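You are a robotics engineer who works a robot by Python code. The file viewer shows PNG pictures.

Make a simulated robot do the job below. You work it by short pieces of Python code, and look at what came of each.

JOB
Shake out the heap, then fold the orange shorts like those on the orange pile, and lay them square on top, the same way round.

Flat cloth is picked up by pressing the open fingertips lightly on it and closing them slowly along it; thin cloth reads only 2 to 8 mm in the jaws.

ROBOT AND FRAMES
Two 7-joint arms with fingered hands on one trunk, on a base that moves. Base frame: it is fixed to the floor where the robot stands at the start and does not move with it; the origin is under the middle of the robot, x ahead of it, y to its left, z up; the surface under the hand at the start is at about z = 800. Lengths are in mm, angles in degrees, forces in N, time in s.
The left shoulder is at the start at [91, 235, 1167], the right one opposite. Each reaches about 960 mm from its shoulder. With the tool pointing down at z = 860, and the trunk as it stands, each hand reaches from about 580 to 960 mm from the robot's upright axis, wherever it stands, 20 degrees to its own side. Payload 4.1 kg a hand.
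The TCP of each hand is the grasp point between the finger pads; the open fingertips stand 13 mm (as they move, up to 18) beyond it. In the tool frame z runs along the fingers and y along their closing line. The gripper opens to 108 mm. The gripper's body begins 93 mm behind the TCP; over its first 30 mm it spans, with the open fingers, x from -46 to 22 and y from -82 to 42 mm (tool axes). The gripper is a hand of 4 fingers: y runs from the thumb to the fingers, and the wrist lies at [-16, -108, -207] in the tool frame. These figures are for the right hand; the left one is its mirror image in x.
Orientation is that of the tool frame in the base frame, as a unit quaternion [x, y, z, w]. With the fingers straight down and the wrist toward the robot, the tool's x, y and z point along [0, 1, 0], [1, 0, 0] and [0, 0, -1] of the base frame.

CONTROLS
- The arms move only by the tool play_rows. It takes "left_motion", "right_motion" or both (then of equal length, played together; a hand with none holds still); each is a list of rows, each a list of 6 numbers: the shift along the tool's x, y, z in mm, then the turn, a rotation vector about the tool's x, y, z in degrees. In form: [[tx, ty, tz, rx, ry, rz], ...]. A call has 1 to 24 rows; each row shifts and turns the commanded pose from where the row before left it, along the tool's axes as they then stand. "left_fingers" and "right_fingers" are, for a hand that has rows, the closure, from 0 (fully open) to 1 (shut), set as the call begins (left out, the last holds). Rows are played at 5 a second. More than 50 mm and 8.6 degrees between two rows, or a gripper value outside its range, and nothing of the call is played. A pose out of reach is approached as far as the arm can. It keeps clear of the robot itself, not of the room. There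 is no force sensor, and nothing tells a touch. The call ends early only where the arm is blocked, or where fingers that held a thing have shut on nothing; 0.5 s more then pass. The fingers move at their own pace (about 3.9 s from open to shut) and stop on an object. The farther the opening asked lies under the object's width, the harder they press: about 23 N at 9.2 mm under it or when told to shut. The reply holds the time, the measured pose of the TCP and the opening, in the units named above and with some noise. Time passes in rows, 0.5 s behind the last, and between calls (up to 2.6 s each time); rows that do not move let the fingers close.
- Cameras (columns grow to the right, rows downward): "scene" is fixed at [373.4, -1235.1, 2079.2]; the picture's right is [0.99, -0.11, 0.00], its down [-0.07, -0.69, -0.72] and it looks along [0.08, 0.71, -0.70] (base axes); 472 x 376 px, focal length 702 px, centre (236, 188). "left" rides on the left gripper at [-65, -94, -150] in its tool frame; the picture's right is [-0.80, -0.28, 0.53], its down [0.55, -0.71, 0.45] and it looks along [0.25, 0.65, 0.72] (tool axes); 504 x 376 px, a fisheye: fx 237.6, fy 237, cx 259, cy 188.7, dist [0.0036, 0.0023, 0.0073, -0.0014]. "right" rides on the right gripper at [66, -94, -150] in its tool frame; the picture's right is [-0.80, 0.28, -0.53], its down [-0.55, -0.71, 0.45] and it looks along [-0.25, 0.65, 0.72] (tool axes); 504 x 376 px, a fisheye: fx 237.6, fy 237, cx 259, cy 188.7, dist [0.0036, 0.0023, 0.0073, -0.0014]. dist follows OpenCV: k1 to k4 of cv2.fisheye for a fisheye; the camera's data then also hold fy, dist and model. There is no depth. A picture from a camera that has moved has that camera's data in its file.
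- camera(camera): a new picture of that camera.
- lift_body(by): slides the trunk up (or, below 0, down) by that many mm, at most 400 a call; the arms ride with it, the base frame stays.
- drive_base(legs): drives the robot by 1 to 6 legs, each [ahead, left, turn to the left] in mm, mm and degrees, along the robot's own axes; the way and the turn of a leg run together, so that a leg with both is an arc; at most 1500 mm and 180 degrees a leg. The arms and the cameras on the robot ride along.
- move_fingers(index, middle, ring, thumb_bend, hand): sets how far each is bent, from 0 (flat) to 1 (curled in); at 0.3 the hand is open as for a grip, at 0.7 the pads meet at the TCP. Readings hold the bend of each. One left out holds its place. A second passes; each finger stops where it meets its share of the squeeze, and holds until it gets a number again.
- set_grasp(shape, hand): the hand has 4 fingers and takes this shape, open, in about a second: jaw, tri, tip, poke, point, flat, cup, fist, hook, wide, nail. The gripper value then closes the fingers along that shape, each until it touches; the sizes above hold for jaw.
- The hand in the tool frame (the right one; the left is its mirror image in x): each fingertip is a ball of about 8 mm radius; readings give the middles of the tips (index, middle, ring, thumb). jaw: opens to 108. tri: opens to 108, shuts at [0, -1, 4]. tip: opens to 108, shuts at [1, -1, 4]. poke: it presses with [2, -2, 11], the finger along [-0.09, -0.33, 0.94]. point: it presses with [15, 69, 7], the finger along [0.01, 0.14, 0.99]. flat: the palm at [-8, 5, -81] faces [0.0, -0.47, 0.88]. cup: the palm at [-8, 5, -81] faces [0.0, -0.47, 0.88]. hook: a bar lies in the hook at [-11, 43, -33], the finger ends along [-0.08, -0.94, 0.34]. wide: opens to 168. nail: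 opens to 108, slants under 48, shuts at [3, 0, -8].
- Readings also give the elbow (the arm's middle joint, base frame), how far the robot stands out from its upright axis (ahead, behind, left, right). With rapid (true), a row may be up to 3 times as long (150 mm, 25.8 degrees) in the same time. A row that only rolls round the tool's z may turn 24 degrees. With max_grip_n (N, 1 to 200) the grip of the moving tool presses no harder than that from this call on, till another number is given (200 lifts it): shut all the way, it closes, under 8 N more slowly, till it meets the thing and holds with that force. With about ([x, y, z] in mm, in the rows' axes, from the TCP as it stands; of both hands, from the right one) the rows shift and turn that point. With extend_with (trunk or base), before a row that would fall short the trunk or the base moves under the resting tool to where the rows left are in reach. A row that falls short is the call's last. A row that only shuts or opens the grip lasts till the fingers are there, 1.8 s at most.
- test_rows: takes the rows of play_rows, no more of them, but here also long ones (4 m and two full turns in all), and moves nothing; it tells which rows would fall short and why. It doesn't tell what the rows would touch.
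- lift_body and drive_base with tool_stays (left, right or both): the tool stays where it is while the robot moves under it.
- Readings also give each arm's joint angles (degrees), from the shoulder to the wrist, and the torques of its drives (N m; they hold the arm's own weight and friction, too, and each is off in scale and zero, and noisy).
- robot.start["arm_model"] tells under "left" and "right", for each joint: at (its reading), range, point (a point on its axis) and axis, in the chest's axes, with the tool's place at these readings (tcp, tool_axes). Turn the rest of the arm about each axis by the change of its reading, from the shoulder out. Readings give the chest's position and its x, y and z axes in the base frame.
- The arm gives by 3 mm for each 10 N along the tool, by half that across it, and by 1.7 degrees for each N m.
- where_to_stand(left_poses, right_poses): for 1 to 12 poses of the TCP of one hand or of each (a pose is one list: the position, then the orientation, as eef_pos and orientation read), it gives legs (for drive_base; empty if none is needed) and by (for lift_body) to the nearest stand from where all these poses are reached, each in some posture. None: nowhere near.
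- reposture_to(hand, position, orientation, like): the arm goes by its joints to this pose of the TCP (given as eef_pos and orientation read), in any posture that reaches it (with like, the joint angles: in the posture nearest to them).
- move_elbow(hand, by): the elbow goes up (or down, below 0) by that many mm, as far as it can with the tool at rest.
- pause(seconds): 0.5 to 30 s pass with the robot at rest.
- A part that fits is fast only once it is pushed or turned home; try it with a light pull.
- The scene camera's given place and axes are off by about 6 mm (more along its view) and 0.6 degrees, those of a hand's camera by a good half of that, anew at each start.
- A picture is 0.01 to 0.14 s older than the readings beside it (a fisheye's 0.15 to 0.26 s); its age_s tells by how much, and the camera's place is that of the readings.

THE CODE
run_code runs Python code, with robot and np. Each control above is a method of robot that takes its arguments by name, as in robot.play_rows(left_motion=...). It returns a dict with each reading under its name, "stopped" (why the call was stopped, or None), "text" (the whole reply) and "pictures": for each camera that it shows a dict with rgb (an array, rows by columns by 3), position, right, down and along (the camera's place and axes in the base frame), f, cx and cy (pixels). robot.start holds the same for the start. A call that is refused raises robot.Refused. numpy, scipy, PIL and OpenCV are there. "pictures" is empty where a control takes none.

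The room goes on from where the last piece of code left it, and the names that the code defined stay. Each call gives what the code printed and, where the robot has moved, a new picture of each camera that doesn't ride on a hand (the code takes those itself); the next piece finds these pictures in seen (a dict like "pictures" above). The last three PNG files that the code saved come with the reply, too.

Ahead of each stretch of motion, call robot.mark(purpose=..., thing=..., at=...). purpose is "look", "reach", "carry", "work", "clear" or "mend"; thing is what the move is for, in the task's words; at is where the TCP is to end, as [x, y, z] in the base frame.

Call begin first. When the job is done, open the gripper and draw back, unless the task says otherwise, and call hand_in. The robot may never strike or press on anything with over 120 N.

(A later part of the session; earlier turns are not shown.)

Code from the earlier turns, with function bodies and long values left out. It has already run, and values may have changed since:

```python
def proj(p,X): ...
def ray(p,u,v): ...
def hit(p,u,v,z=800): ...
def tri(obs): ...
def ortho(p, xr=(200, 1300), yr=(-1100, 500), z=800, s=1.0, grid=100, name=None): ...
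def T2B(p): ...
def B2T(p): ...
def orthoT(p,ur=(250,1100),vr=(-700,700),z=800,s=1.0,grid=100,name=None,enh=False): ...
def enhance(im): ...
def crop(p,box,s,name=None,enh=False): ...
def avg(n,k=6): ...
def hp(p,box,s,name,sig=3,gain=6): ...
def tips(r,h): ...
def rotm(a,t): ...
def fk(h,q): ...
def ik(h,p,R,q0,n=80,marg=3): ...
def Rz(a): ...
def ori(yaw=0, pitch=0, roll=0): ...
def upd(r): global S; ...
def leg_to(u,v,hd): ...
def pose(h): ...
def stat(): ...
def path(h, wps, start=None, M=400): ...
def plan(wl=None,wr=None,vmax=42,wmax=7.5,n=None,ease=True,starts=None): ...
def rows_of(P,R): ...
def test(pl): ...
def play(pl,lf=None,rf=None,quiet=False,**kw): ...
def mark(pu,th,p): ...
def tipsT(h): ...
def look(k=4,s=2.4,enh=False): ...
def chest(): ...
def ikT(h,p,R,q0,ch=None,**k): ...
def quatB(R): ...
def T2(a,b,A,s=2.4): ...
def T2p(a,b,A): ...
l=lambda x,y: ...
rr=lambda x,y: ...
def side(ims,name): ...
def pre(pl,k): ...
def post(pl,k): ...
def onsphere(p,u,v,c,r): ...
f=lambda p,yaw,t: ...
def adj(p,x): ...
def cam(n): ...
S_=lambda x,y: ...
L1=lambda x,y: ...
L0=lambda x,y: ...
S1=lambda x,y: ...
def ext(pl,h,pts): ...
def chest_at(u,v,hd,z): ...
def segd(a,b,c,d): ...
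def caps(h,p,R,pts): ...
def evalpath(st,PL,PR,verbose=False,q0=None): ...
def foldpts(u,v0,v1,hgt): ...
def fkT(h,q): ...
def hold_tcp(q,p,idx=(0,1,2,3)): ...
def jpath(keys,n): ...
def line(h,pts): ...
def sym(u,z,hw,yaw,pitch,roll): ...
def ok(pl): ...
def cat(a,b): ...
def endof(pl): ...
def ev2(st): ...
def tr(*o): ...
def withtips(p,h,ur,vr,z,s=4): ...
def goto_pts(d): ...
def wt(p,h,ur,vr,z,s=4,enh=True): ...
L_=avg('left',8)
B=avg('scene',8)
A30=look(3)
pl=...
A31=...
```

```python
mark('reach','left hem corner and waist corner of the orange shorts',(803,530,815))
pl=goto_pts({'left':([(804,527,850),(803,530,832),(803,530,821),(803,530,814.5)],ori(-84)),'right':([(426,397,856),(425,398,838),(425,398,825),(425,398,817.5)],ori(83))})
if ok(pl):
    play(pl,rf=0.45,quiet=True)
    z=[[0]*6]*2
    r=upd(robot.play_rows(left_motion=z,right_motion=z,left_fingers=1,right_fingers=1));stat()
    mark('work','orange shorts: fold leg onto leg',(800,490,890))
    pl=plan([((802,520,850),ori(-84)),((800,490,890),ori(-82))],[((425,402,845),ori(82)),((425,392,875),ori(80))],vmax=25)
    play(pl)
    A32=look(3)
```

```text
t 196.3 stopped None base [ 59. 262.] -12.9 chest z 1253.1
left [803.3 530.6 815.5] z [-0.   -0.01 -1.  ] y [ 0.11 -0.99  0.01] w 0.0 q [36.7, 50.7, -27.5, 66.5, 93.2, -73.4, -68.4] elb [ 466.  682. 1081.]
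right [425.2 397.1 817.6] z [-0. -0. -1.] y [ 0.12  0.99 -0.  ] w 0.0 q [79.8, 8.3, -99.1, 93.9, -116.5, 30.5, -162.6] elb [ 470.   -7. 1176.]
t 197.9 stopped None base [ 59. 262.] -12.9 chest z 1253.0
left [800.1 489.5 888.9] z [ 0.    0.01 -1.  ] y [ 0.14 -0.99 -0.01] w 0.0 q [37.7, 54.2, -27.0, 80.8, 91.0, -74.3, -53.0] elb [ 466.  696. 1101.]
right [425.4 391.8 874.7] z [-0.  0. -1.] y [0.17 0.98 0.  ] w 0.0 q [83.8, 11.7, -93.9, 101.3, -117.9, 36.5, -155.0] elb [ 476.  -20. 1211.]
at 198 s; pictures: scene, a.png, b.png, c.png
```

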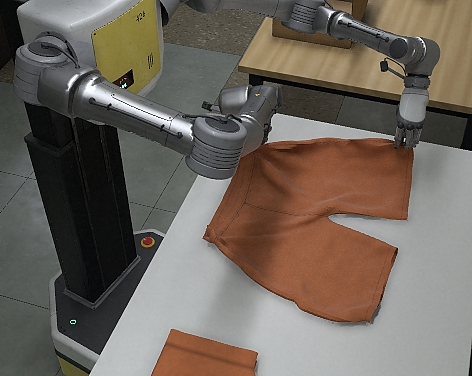

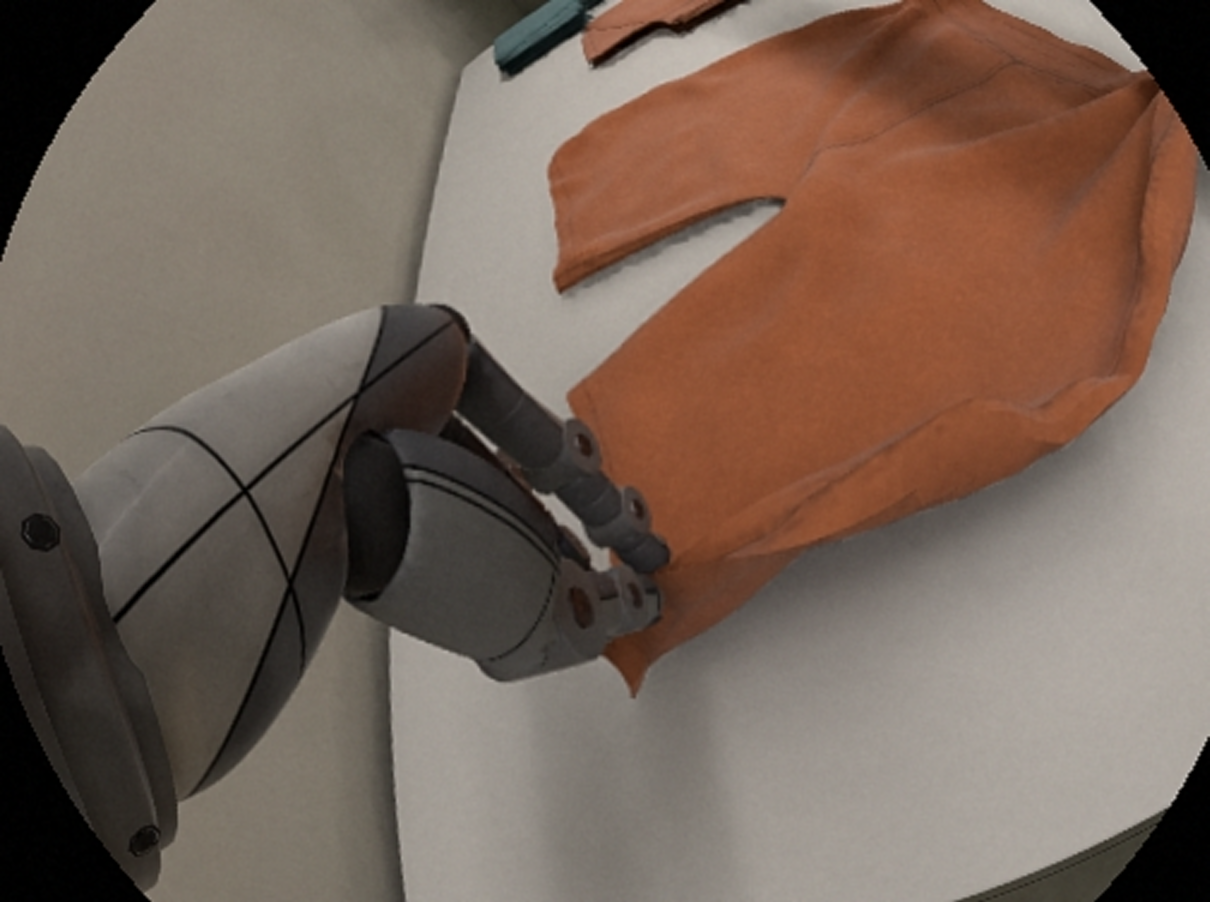

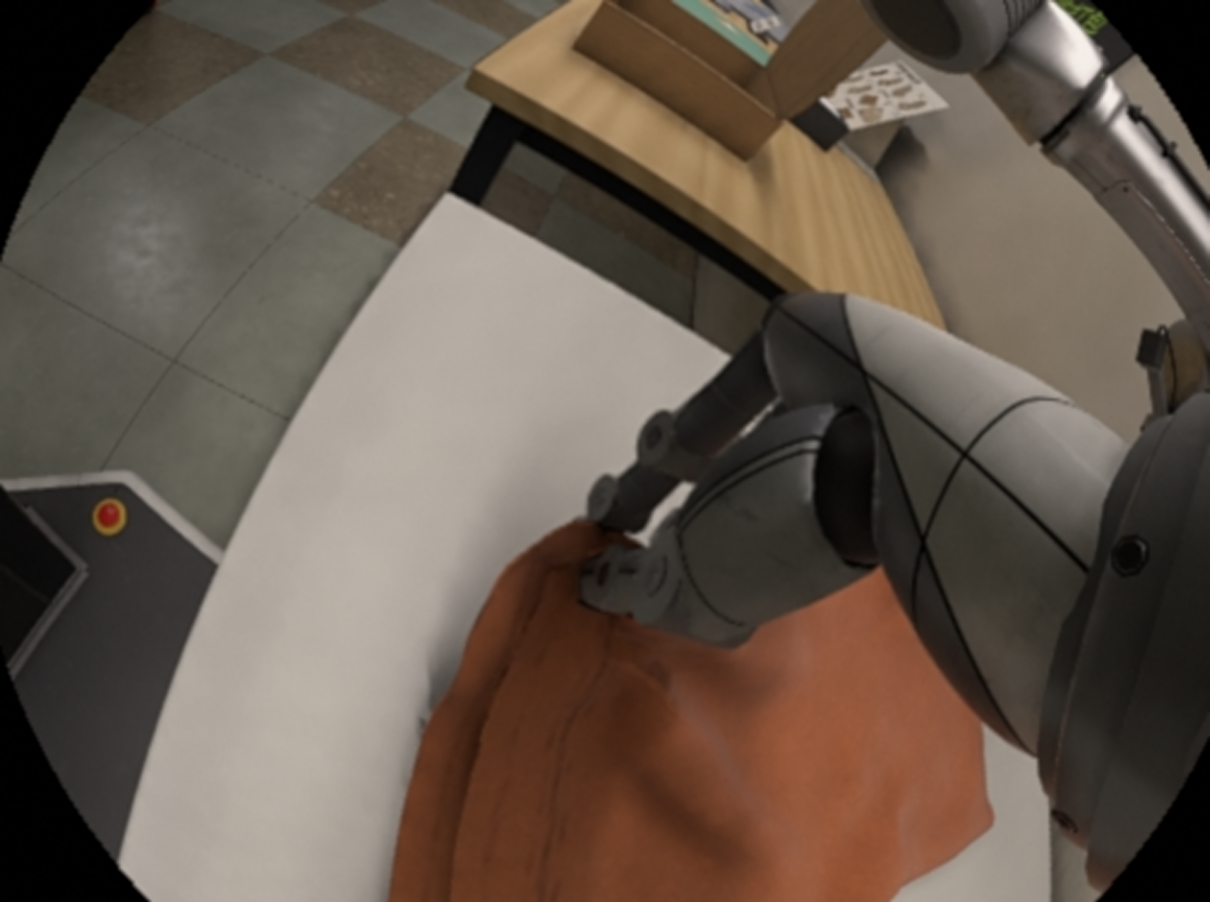

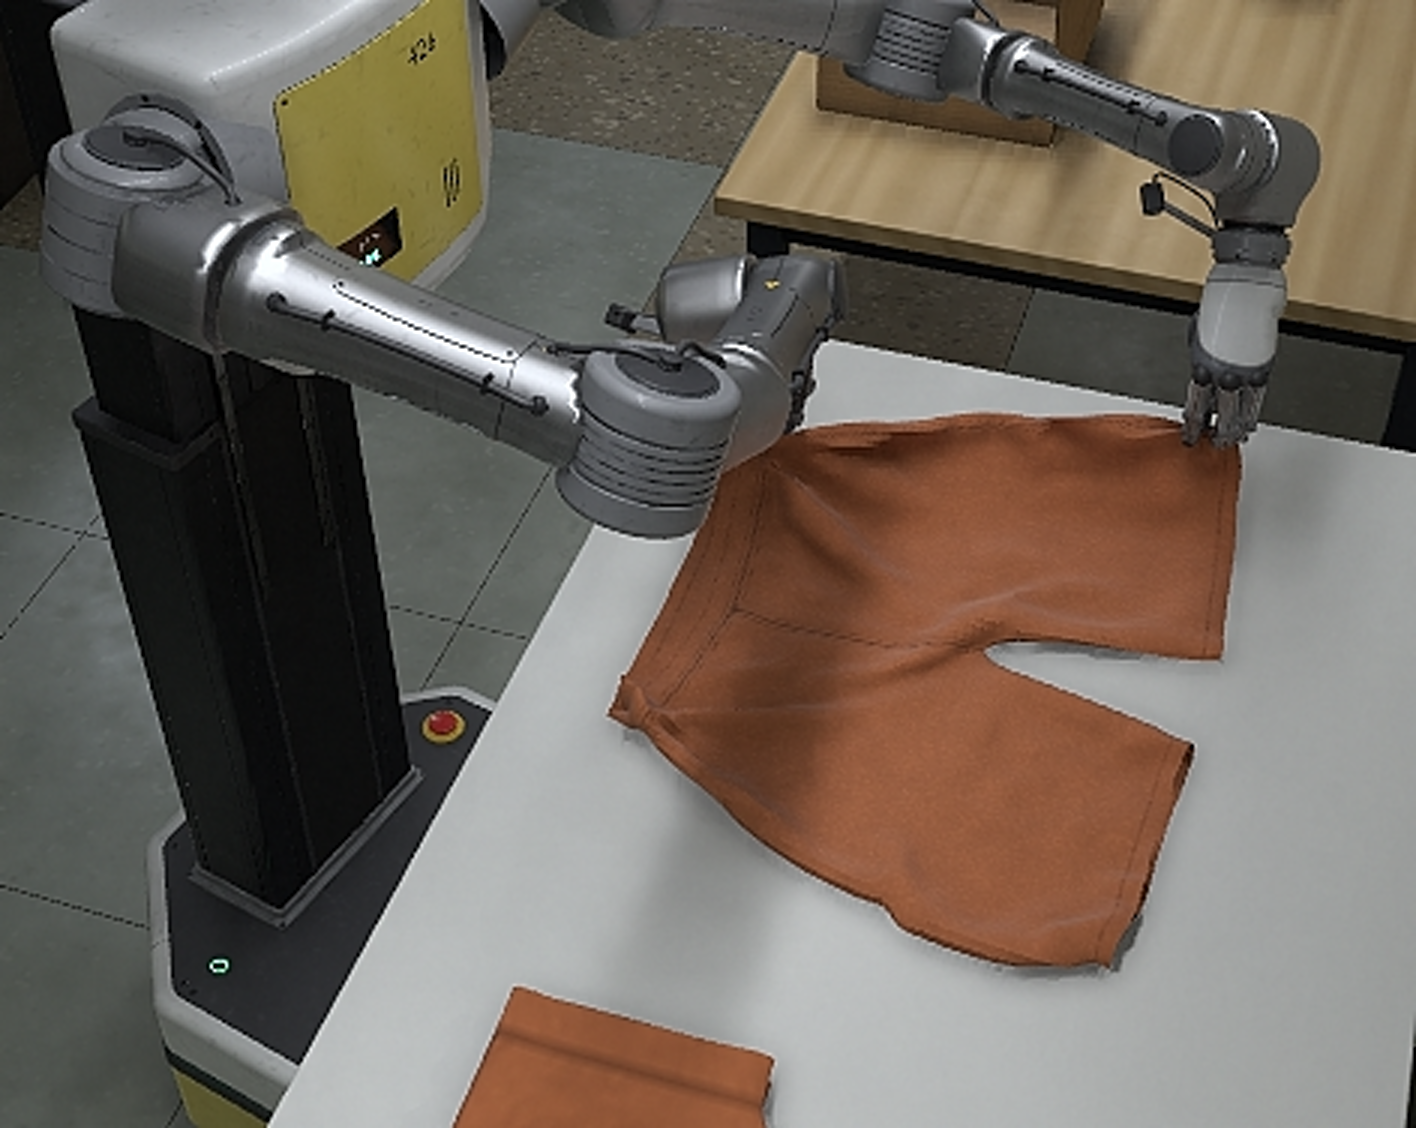

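```python
mark('work','orange shorts: fold leg onto leg',(786,0,850))
WL=[((797,410,962),ori(-80,3)),((793,262,1010),ori(-76,8)),((789,110,965),ori(-73,14)),((786,5,862),ori(-72,18))]
WR=[((425,345,915),ori(76)),((424,255,942),ori(70)),((423,165,915),ori(65)),((422,108,862),ori(60))]
pl=plan(WL,WR,vmax=36)
print(len(pl['left'][0]))
if ok(pl):
    play(pl)
    A33=look(3)
```

```text
18
t 202.6 stopped None base [ 59. 262.] -12.9 chest z 1252.9
left [787.5   3.7 864.2] z [ 0.1  -0.3  -0.95] y [ 0.3  -0.9   0.31] w 0.0 q [51.7, 12.3, -43.8, 66.6, 59.1, -41.7, -18.2] elb [ 506.  414. 1037.]
right [421.5 107.9 862.2] z [ 0. -0. -1.] y [0.5  0.86 0.  ] w 0.0 q [72.2, 55.0, -97.0, 125.9, -132.0, 32.8, -149.2] elb [ 343. -282. 1232.]
at 203 s; pictures: scene, a.png, b.png, c.png
```

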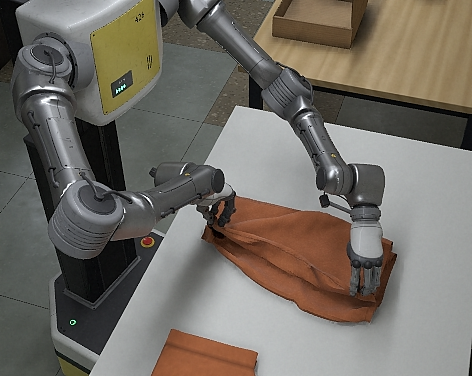

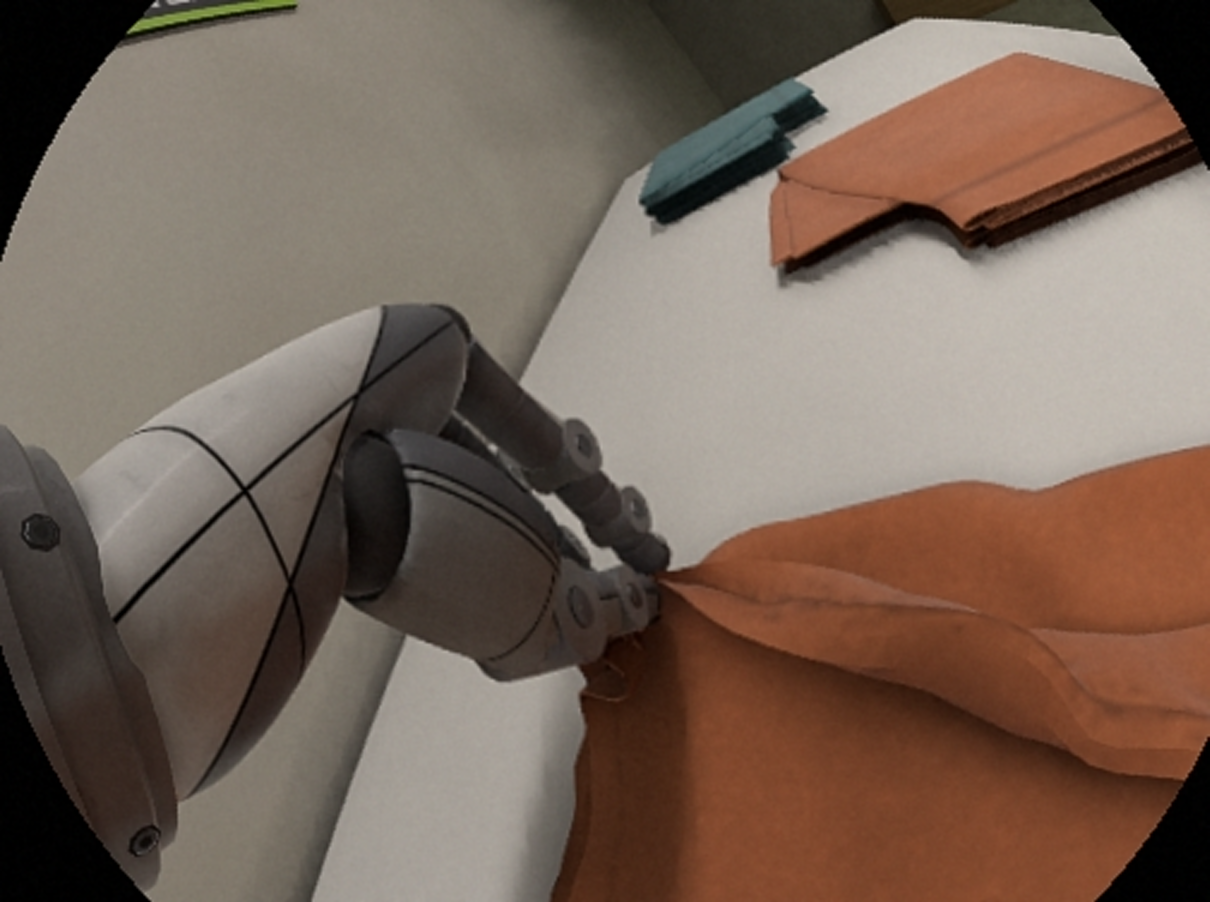

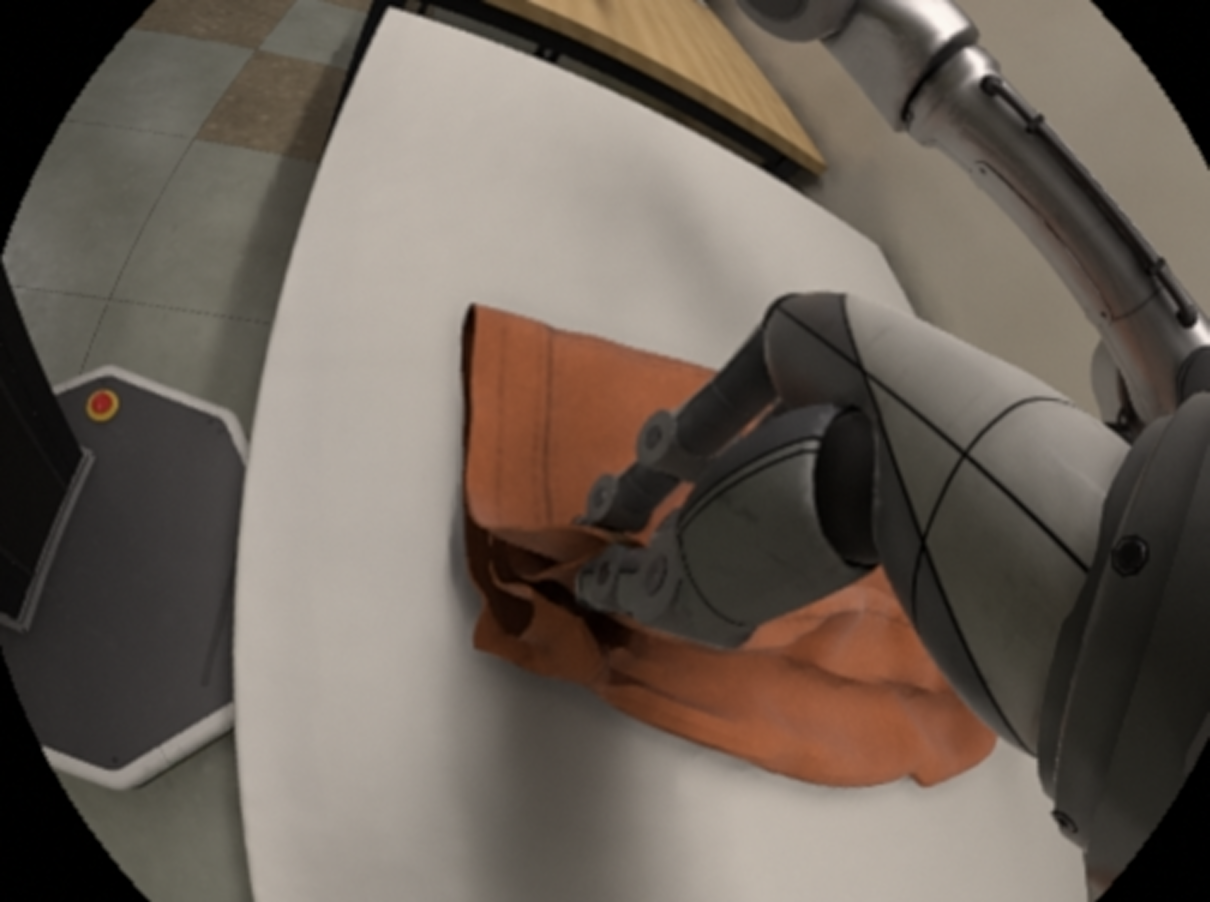

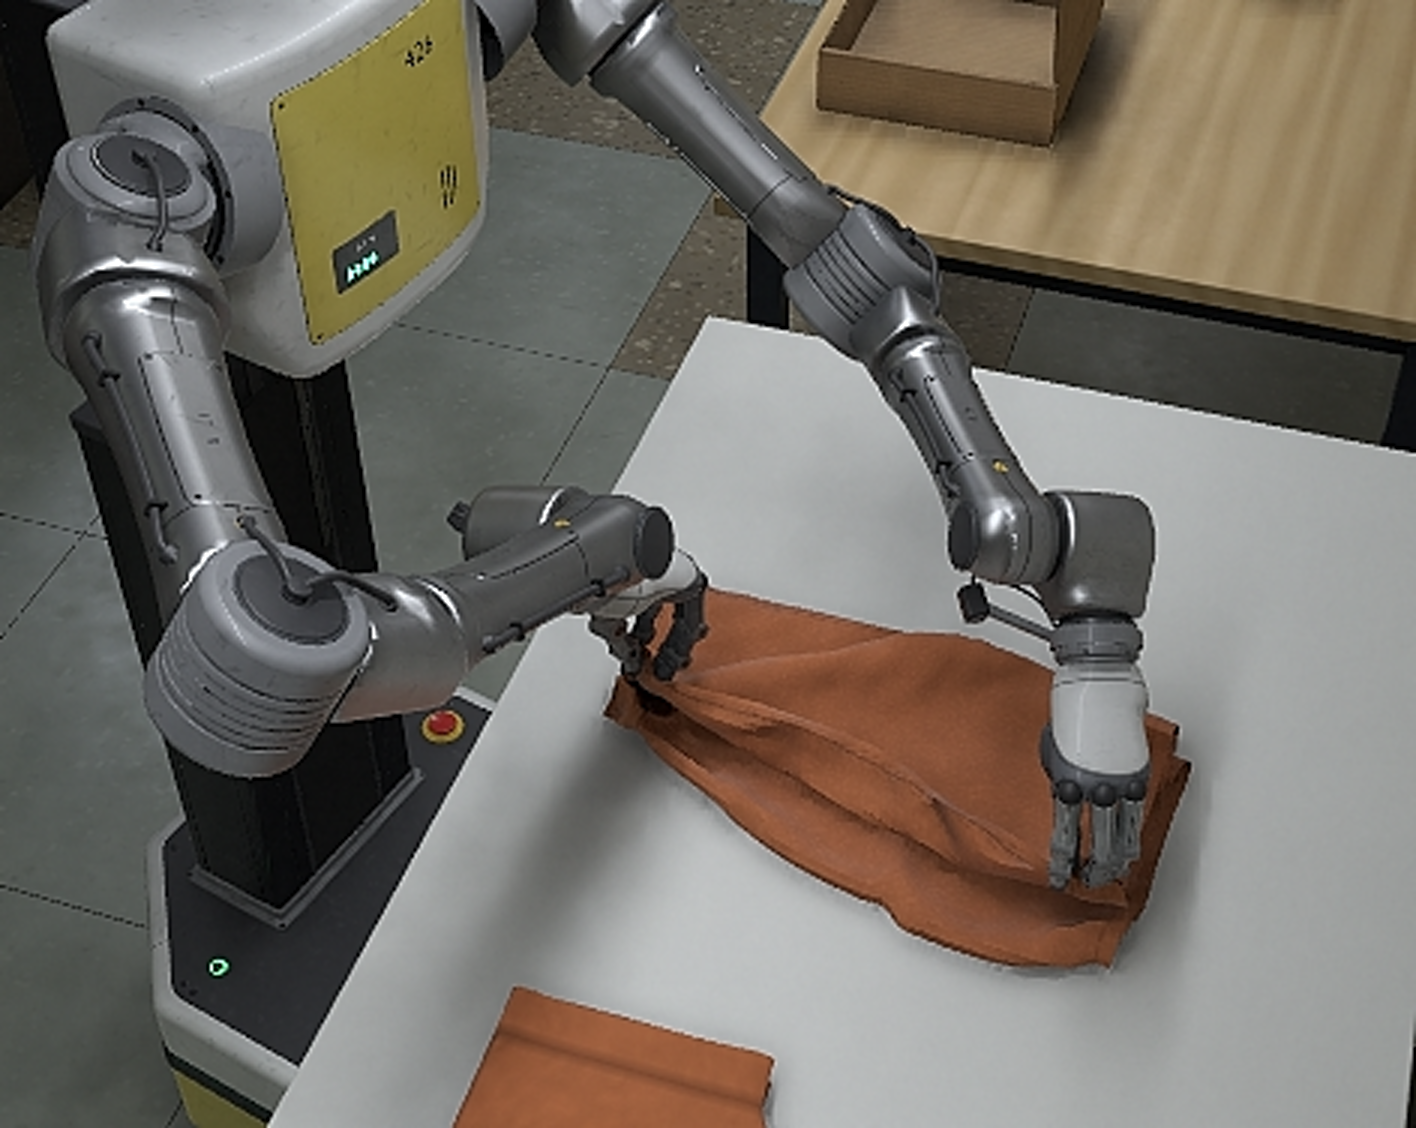

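```python
B=avg('scene',8)
orthoT(B,(340,900),(-120,340),815,2.0,grid=50,name='a.png')
crop(B,(190,185,410,330),6,'b.png',True)
orthoT(A33['right'],(340,900),(-120,340),815,2.0,grid=50,name='c.png')
```

```text
at 203 s; pictures: a.png, b.png, c.png
```

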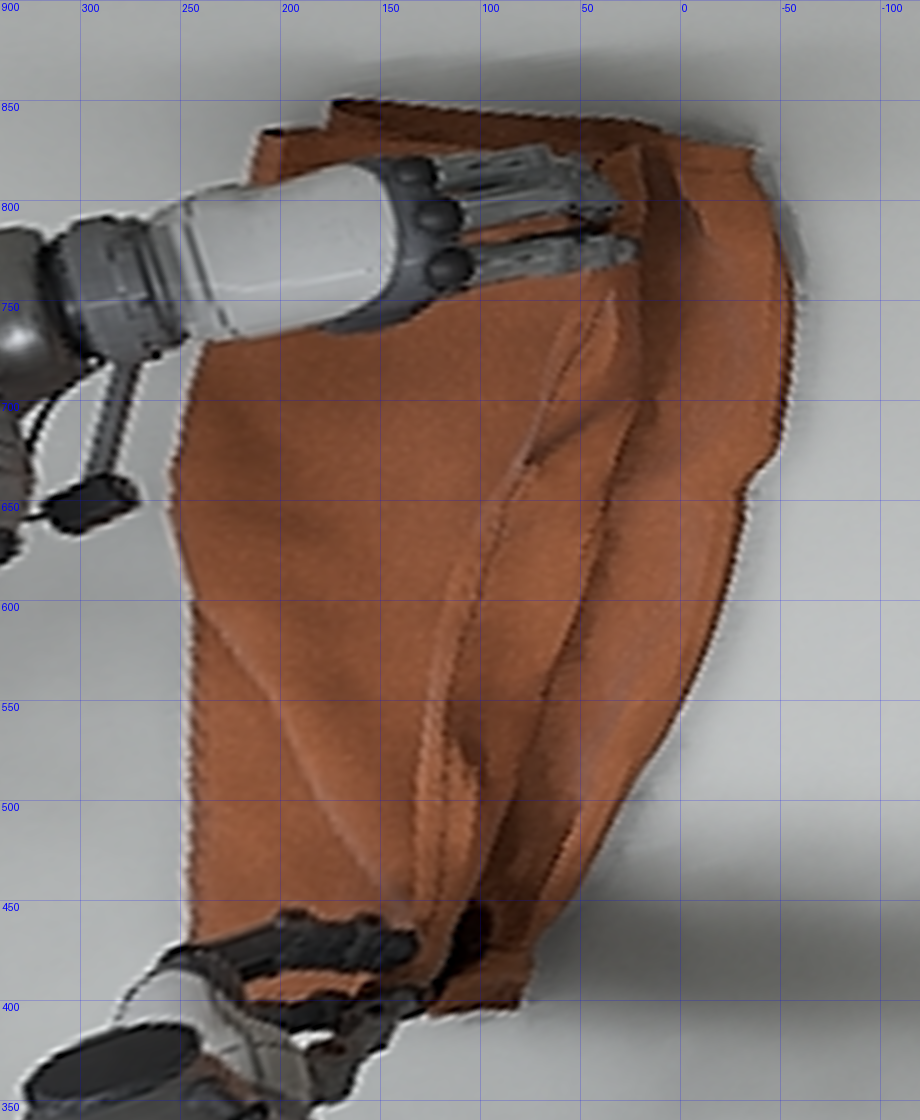

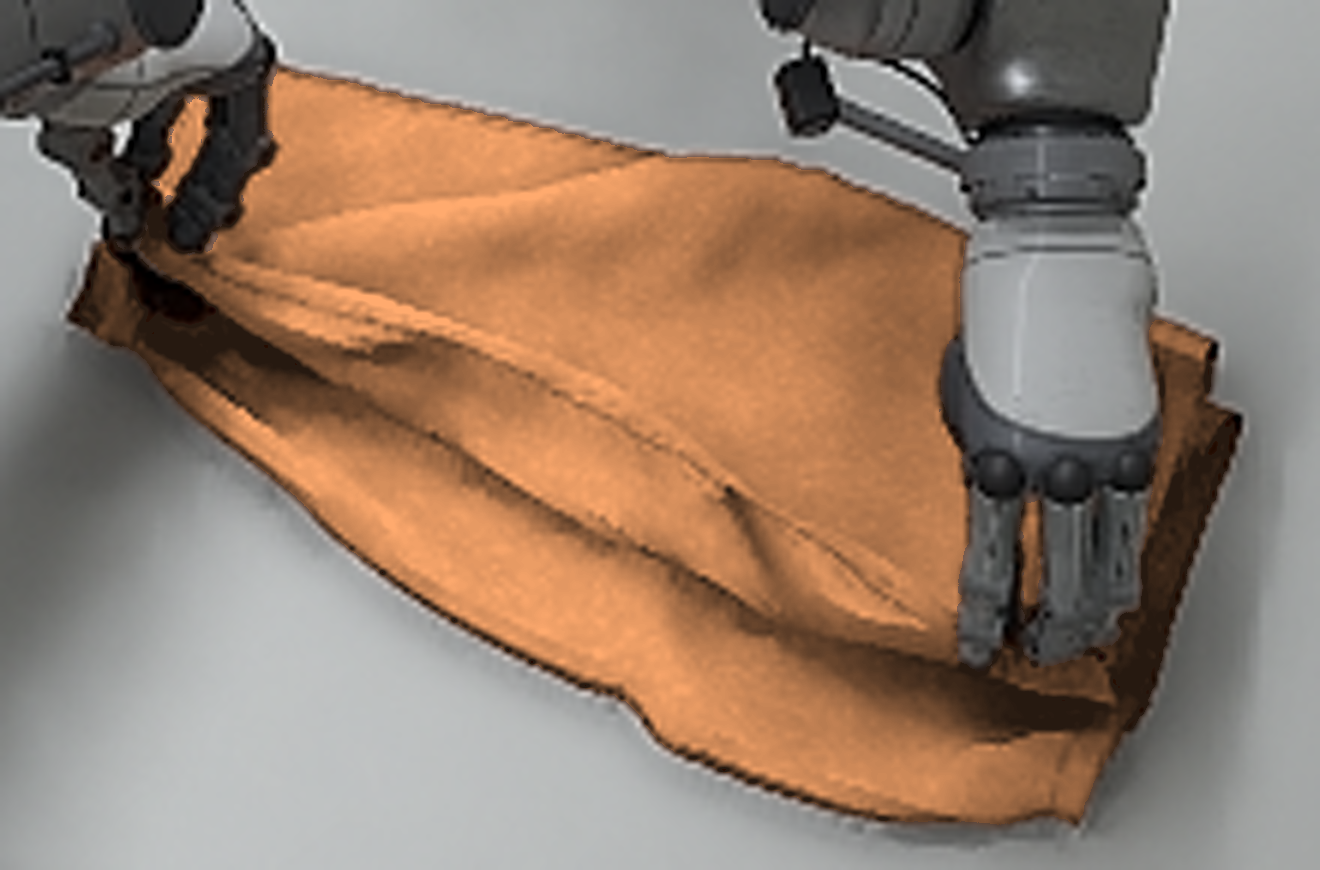

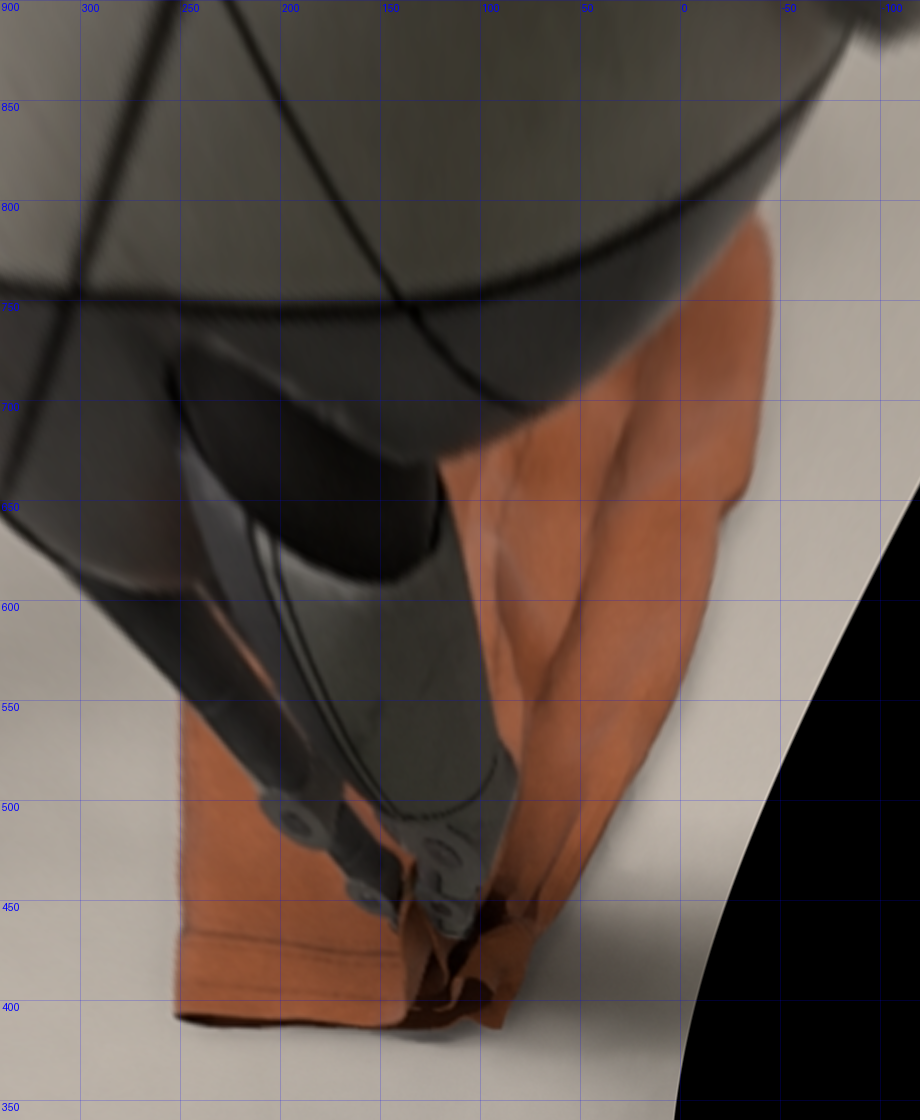

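```python
mark('work','orange shorts: fold leg onto leg',(795,-34,836))
WL=[((792,-18,856),ori(-72,-3)),((796,-34,836),ori(-72,-22))]
WR=[((421,97,854),ori(60,14)),((420,88,838),ori(60,26))]
pl=plan(WL,WR,vmax=30)
if ok(pl):
    play(pl)
    A34=look(3)
    orthoT(A34['scene'],(340,900),(-120,340),815,2.0,grid=50,name='b.png')
    crop(A34['left'],(0,0,504,376),2.4,'a.png');crop(A34['scene'],(190,185,410,330),6,'c.png',True)
```

```text
TEST: left hand would fall short: row 5, 6, 7 (row 5: the arm is stretched; short by 8.0 mm and 6.0 degrees; no clear posture reaches the last pose from here; it does with the base 71.0 mm ahead and -71.0 to the left and the trunk moved by -150.0; with extend_with the robot looks for a place from which the rows are in reach)
at 203 s; pictures: scene
```

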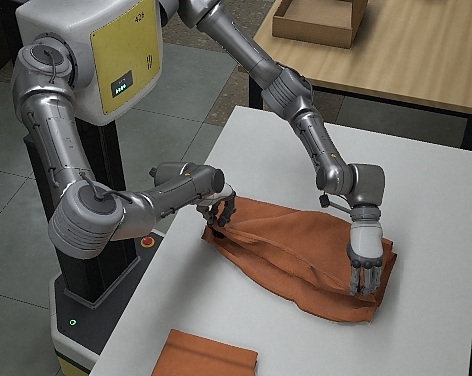

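```python
for pit in(0,5,10):
    WL=[((792,-18,856),ori(-72,(18+pit)/2)),((796,-34,836),ori(-72,pit))]
    pl=plan(WL,WR,vmax=30)
    if ok(pl):
        print(pit);play(pl)
        A34=look(3)
        orthoT(A34['scene'],(340,900),(-120,340),815,2.0,grid=50,name='b.png')
        crop(A34['left'],(0,0,504,376),2.4,'a.png');crop(A34['scene'],(190,185,410,330),6,'c.png',True)
        break
```

```text
0
t 205.8 stopped None base [ 59. 262.] -12.9 chest z 1252.7
left [796.6 -34.7 835.6] z [ 0.   -0.01 -1.  ] y [ 0.31 -0.95  0.01] w 0.0 q [75.6, -3.5, -65.1, 21.4, 89.7, -43.0, -31.3] elb [ 504.  263. 1151.]
right [419.4  87.7 837.7] z [ 0.22  0.38 -0.9 ] y [0.45 0.78 0.44] w 0.0 q [48.8, 65.8, -87.0, 121.2, -151.5, 1.3, -151.5] elb [ 228. -337. 1166.]
at 206 s; pictures: scene, b.png, a.png, c.png
```

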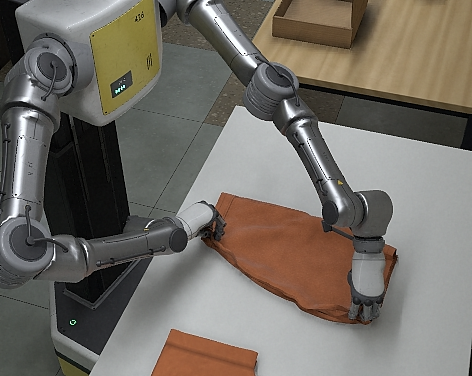

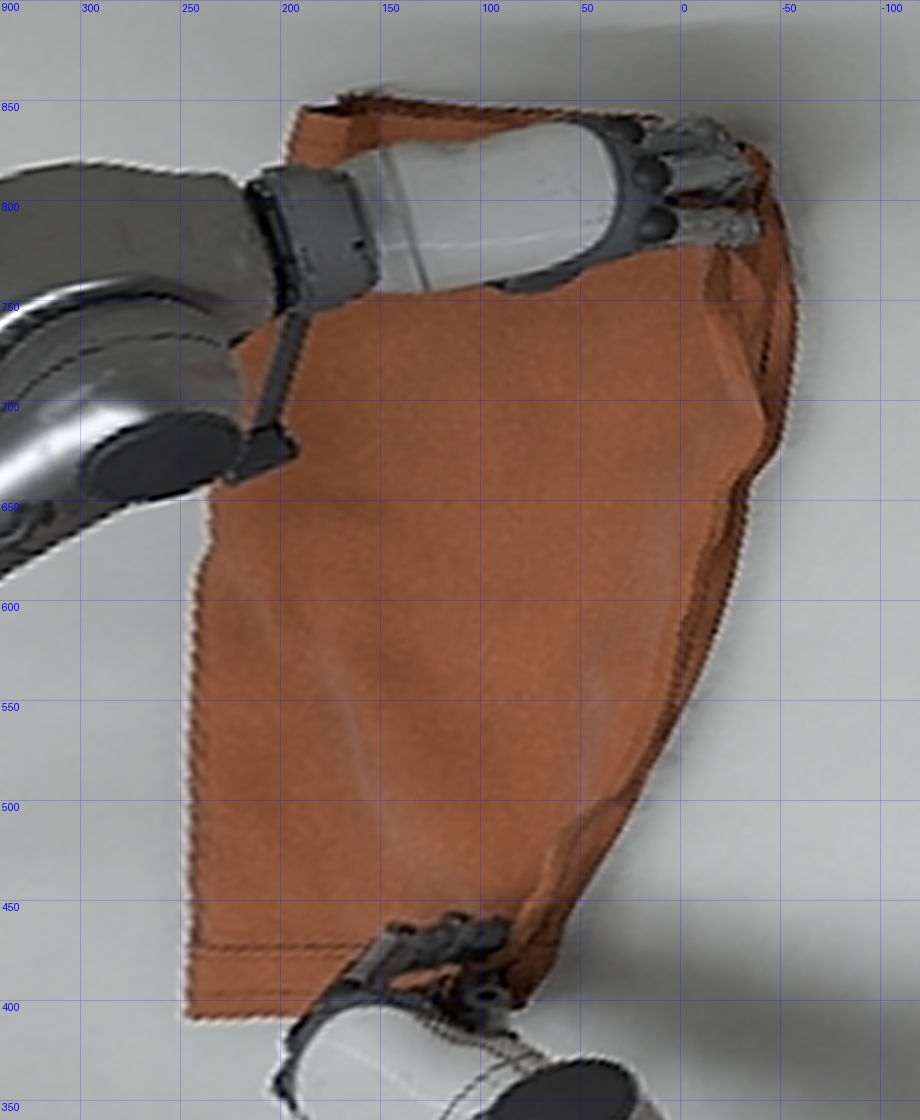

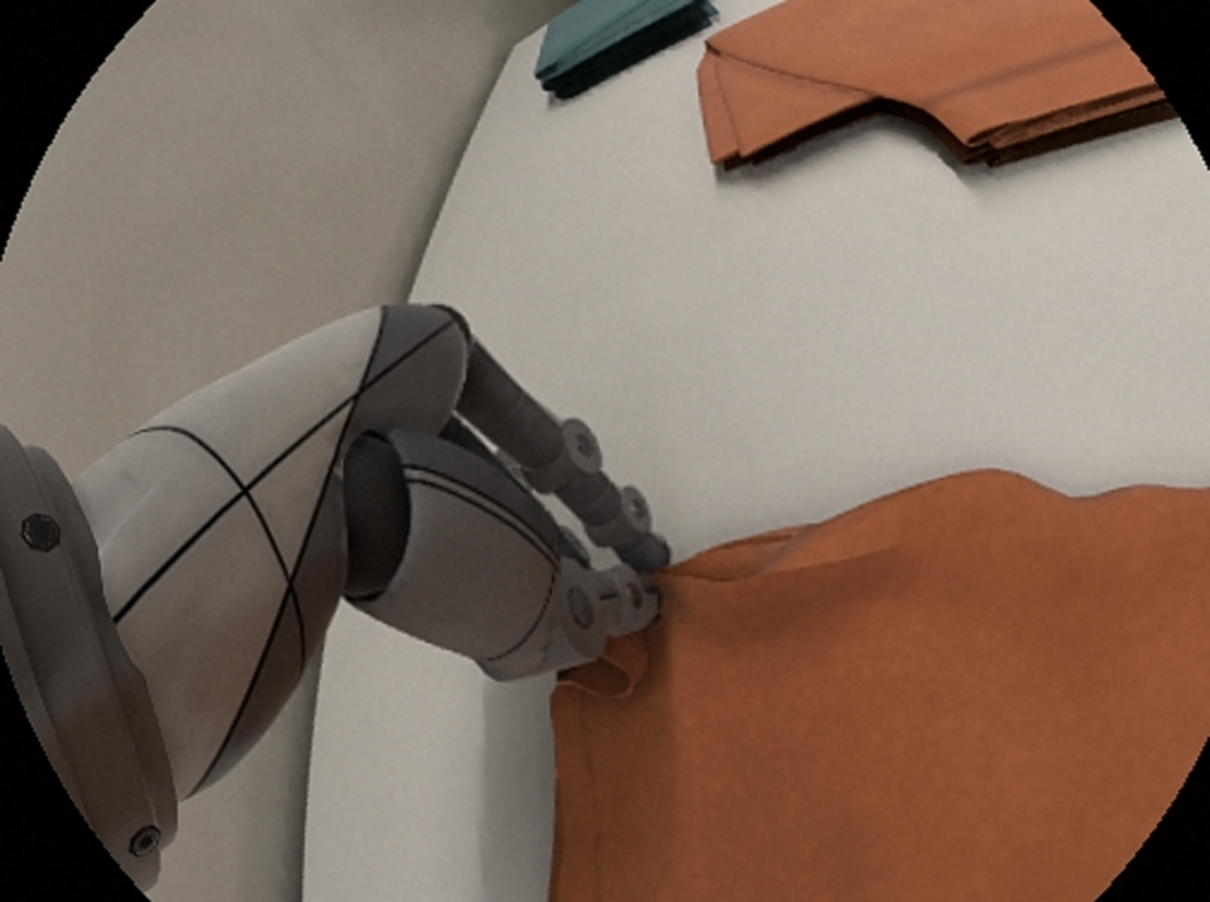

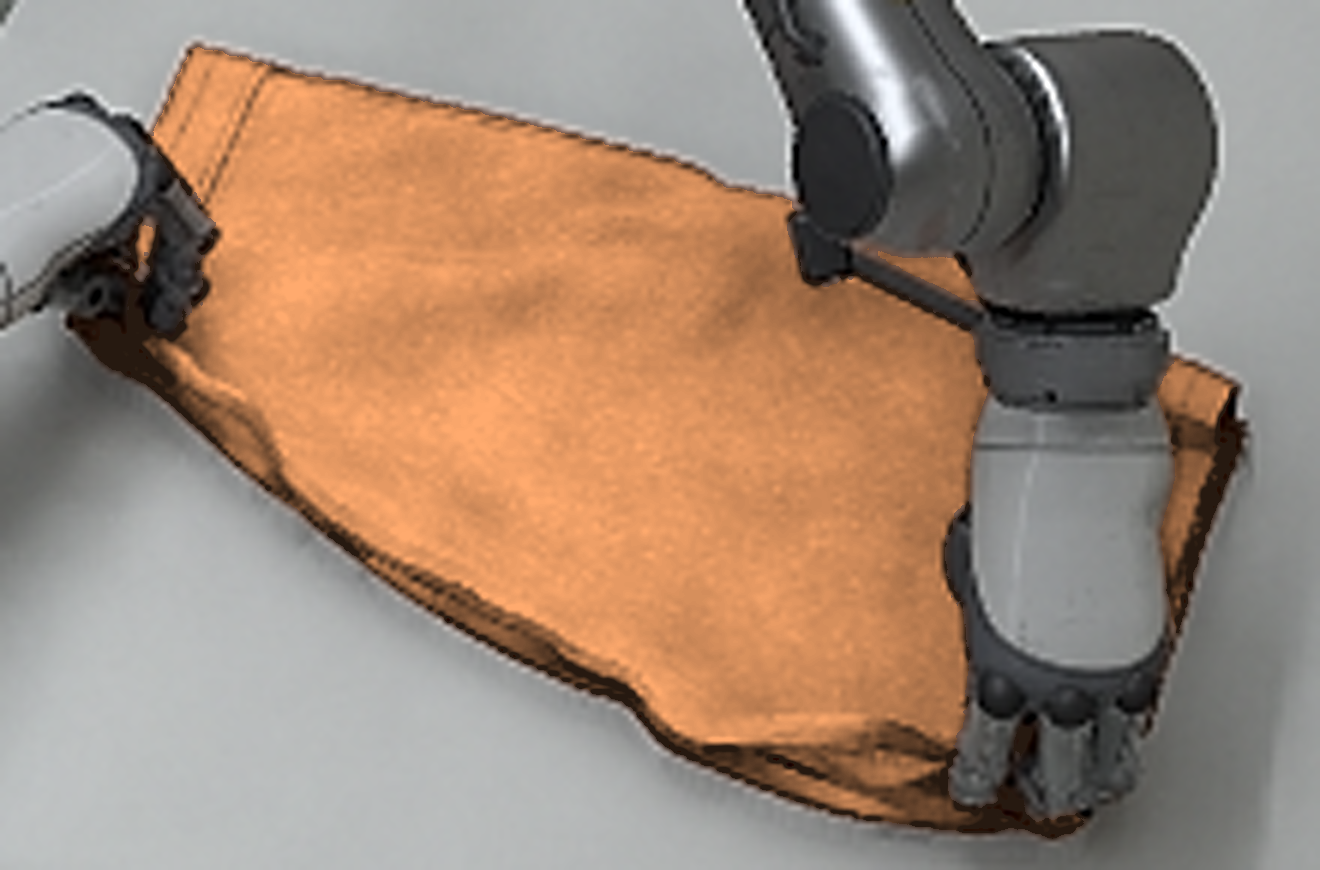

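```python
mark('clear','orange shorts',(790,0,920))
z=[[0]*6]*5
upd(robot.play_rows(left_motion=z,right_motion=z,left_fingers=0.5,right_fingers=0.5))
pl=plan([((792,-30,875),ori(-70,4)),((770,60,930),ori(-50,5)),((750,200,945),ori(-30,0))],[((412,76,875),ori(58,22)),((470,30,925),ori(38,12)),((600,10,945),ori(5,0))])
if ok(pl):
    play(pl)
    A35=look(4)
    orthoT(A35['scene'],(340,900),(-120,340),815,2.0,grid=50,name='d.png')
```

```text
t 211.6 stopped None base [ 59. 262.] -12.9 chest z 1252.9
left [748.7 200.2 945.4] z [-0.  0. -1.] y [ 0.87 -0.5  -0.  ] w 54.8 q [59.8, 45.1, -68.5, 107.7, 38.7, -67.3, 63.1] elb [ 547.  592. 1149.]
right [600.   10.6 945.2] z [ 0.  0. -1.] y [1.   0.08 0.  ] w 54.0 q [65.2, 57.1, -68.1, 113.0, -130.6, 63.8, -121.0] elb [ 323. -296. 1216.]
at 212 s; pictures: scene, b.png, c.png, d.png
```

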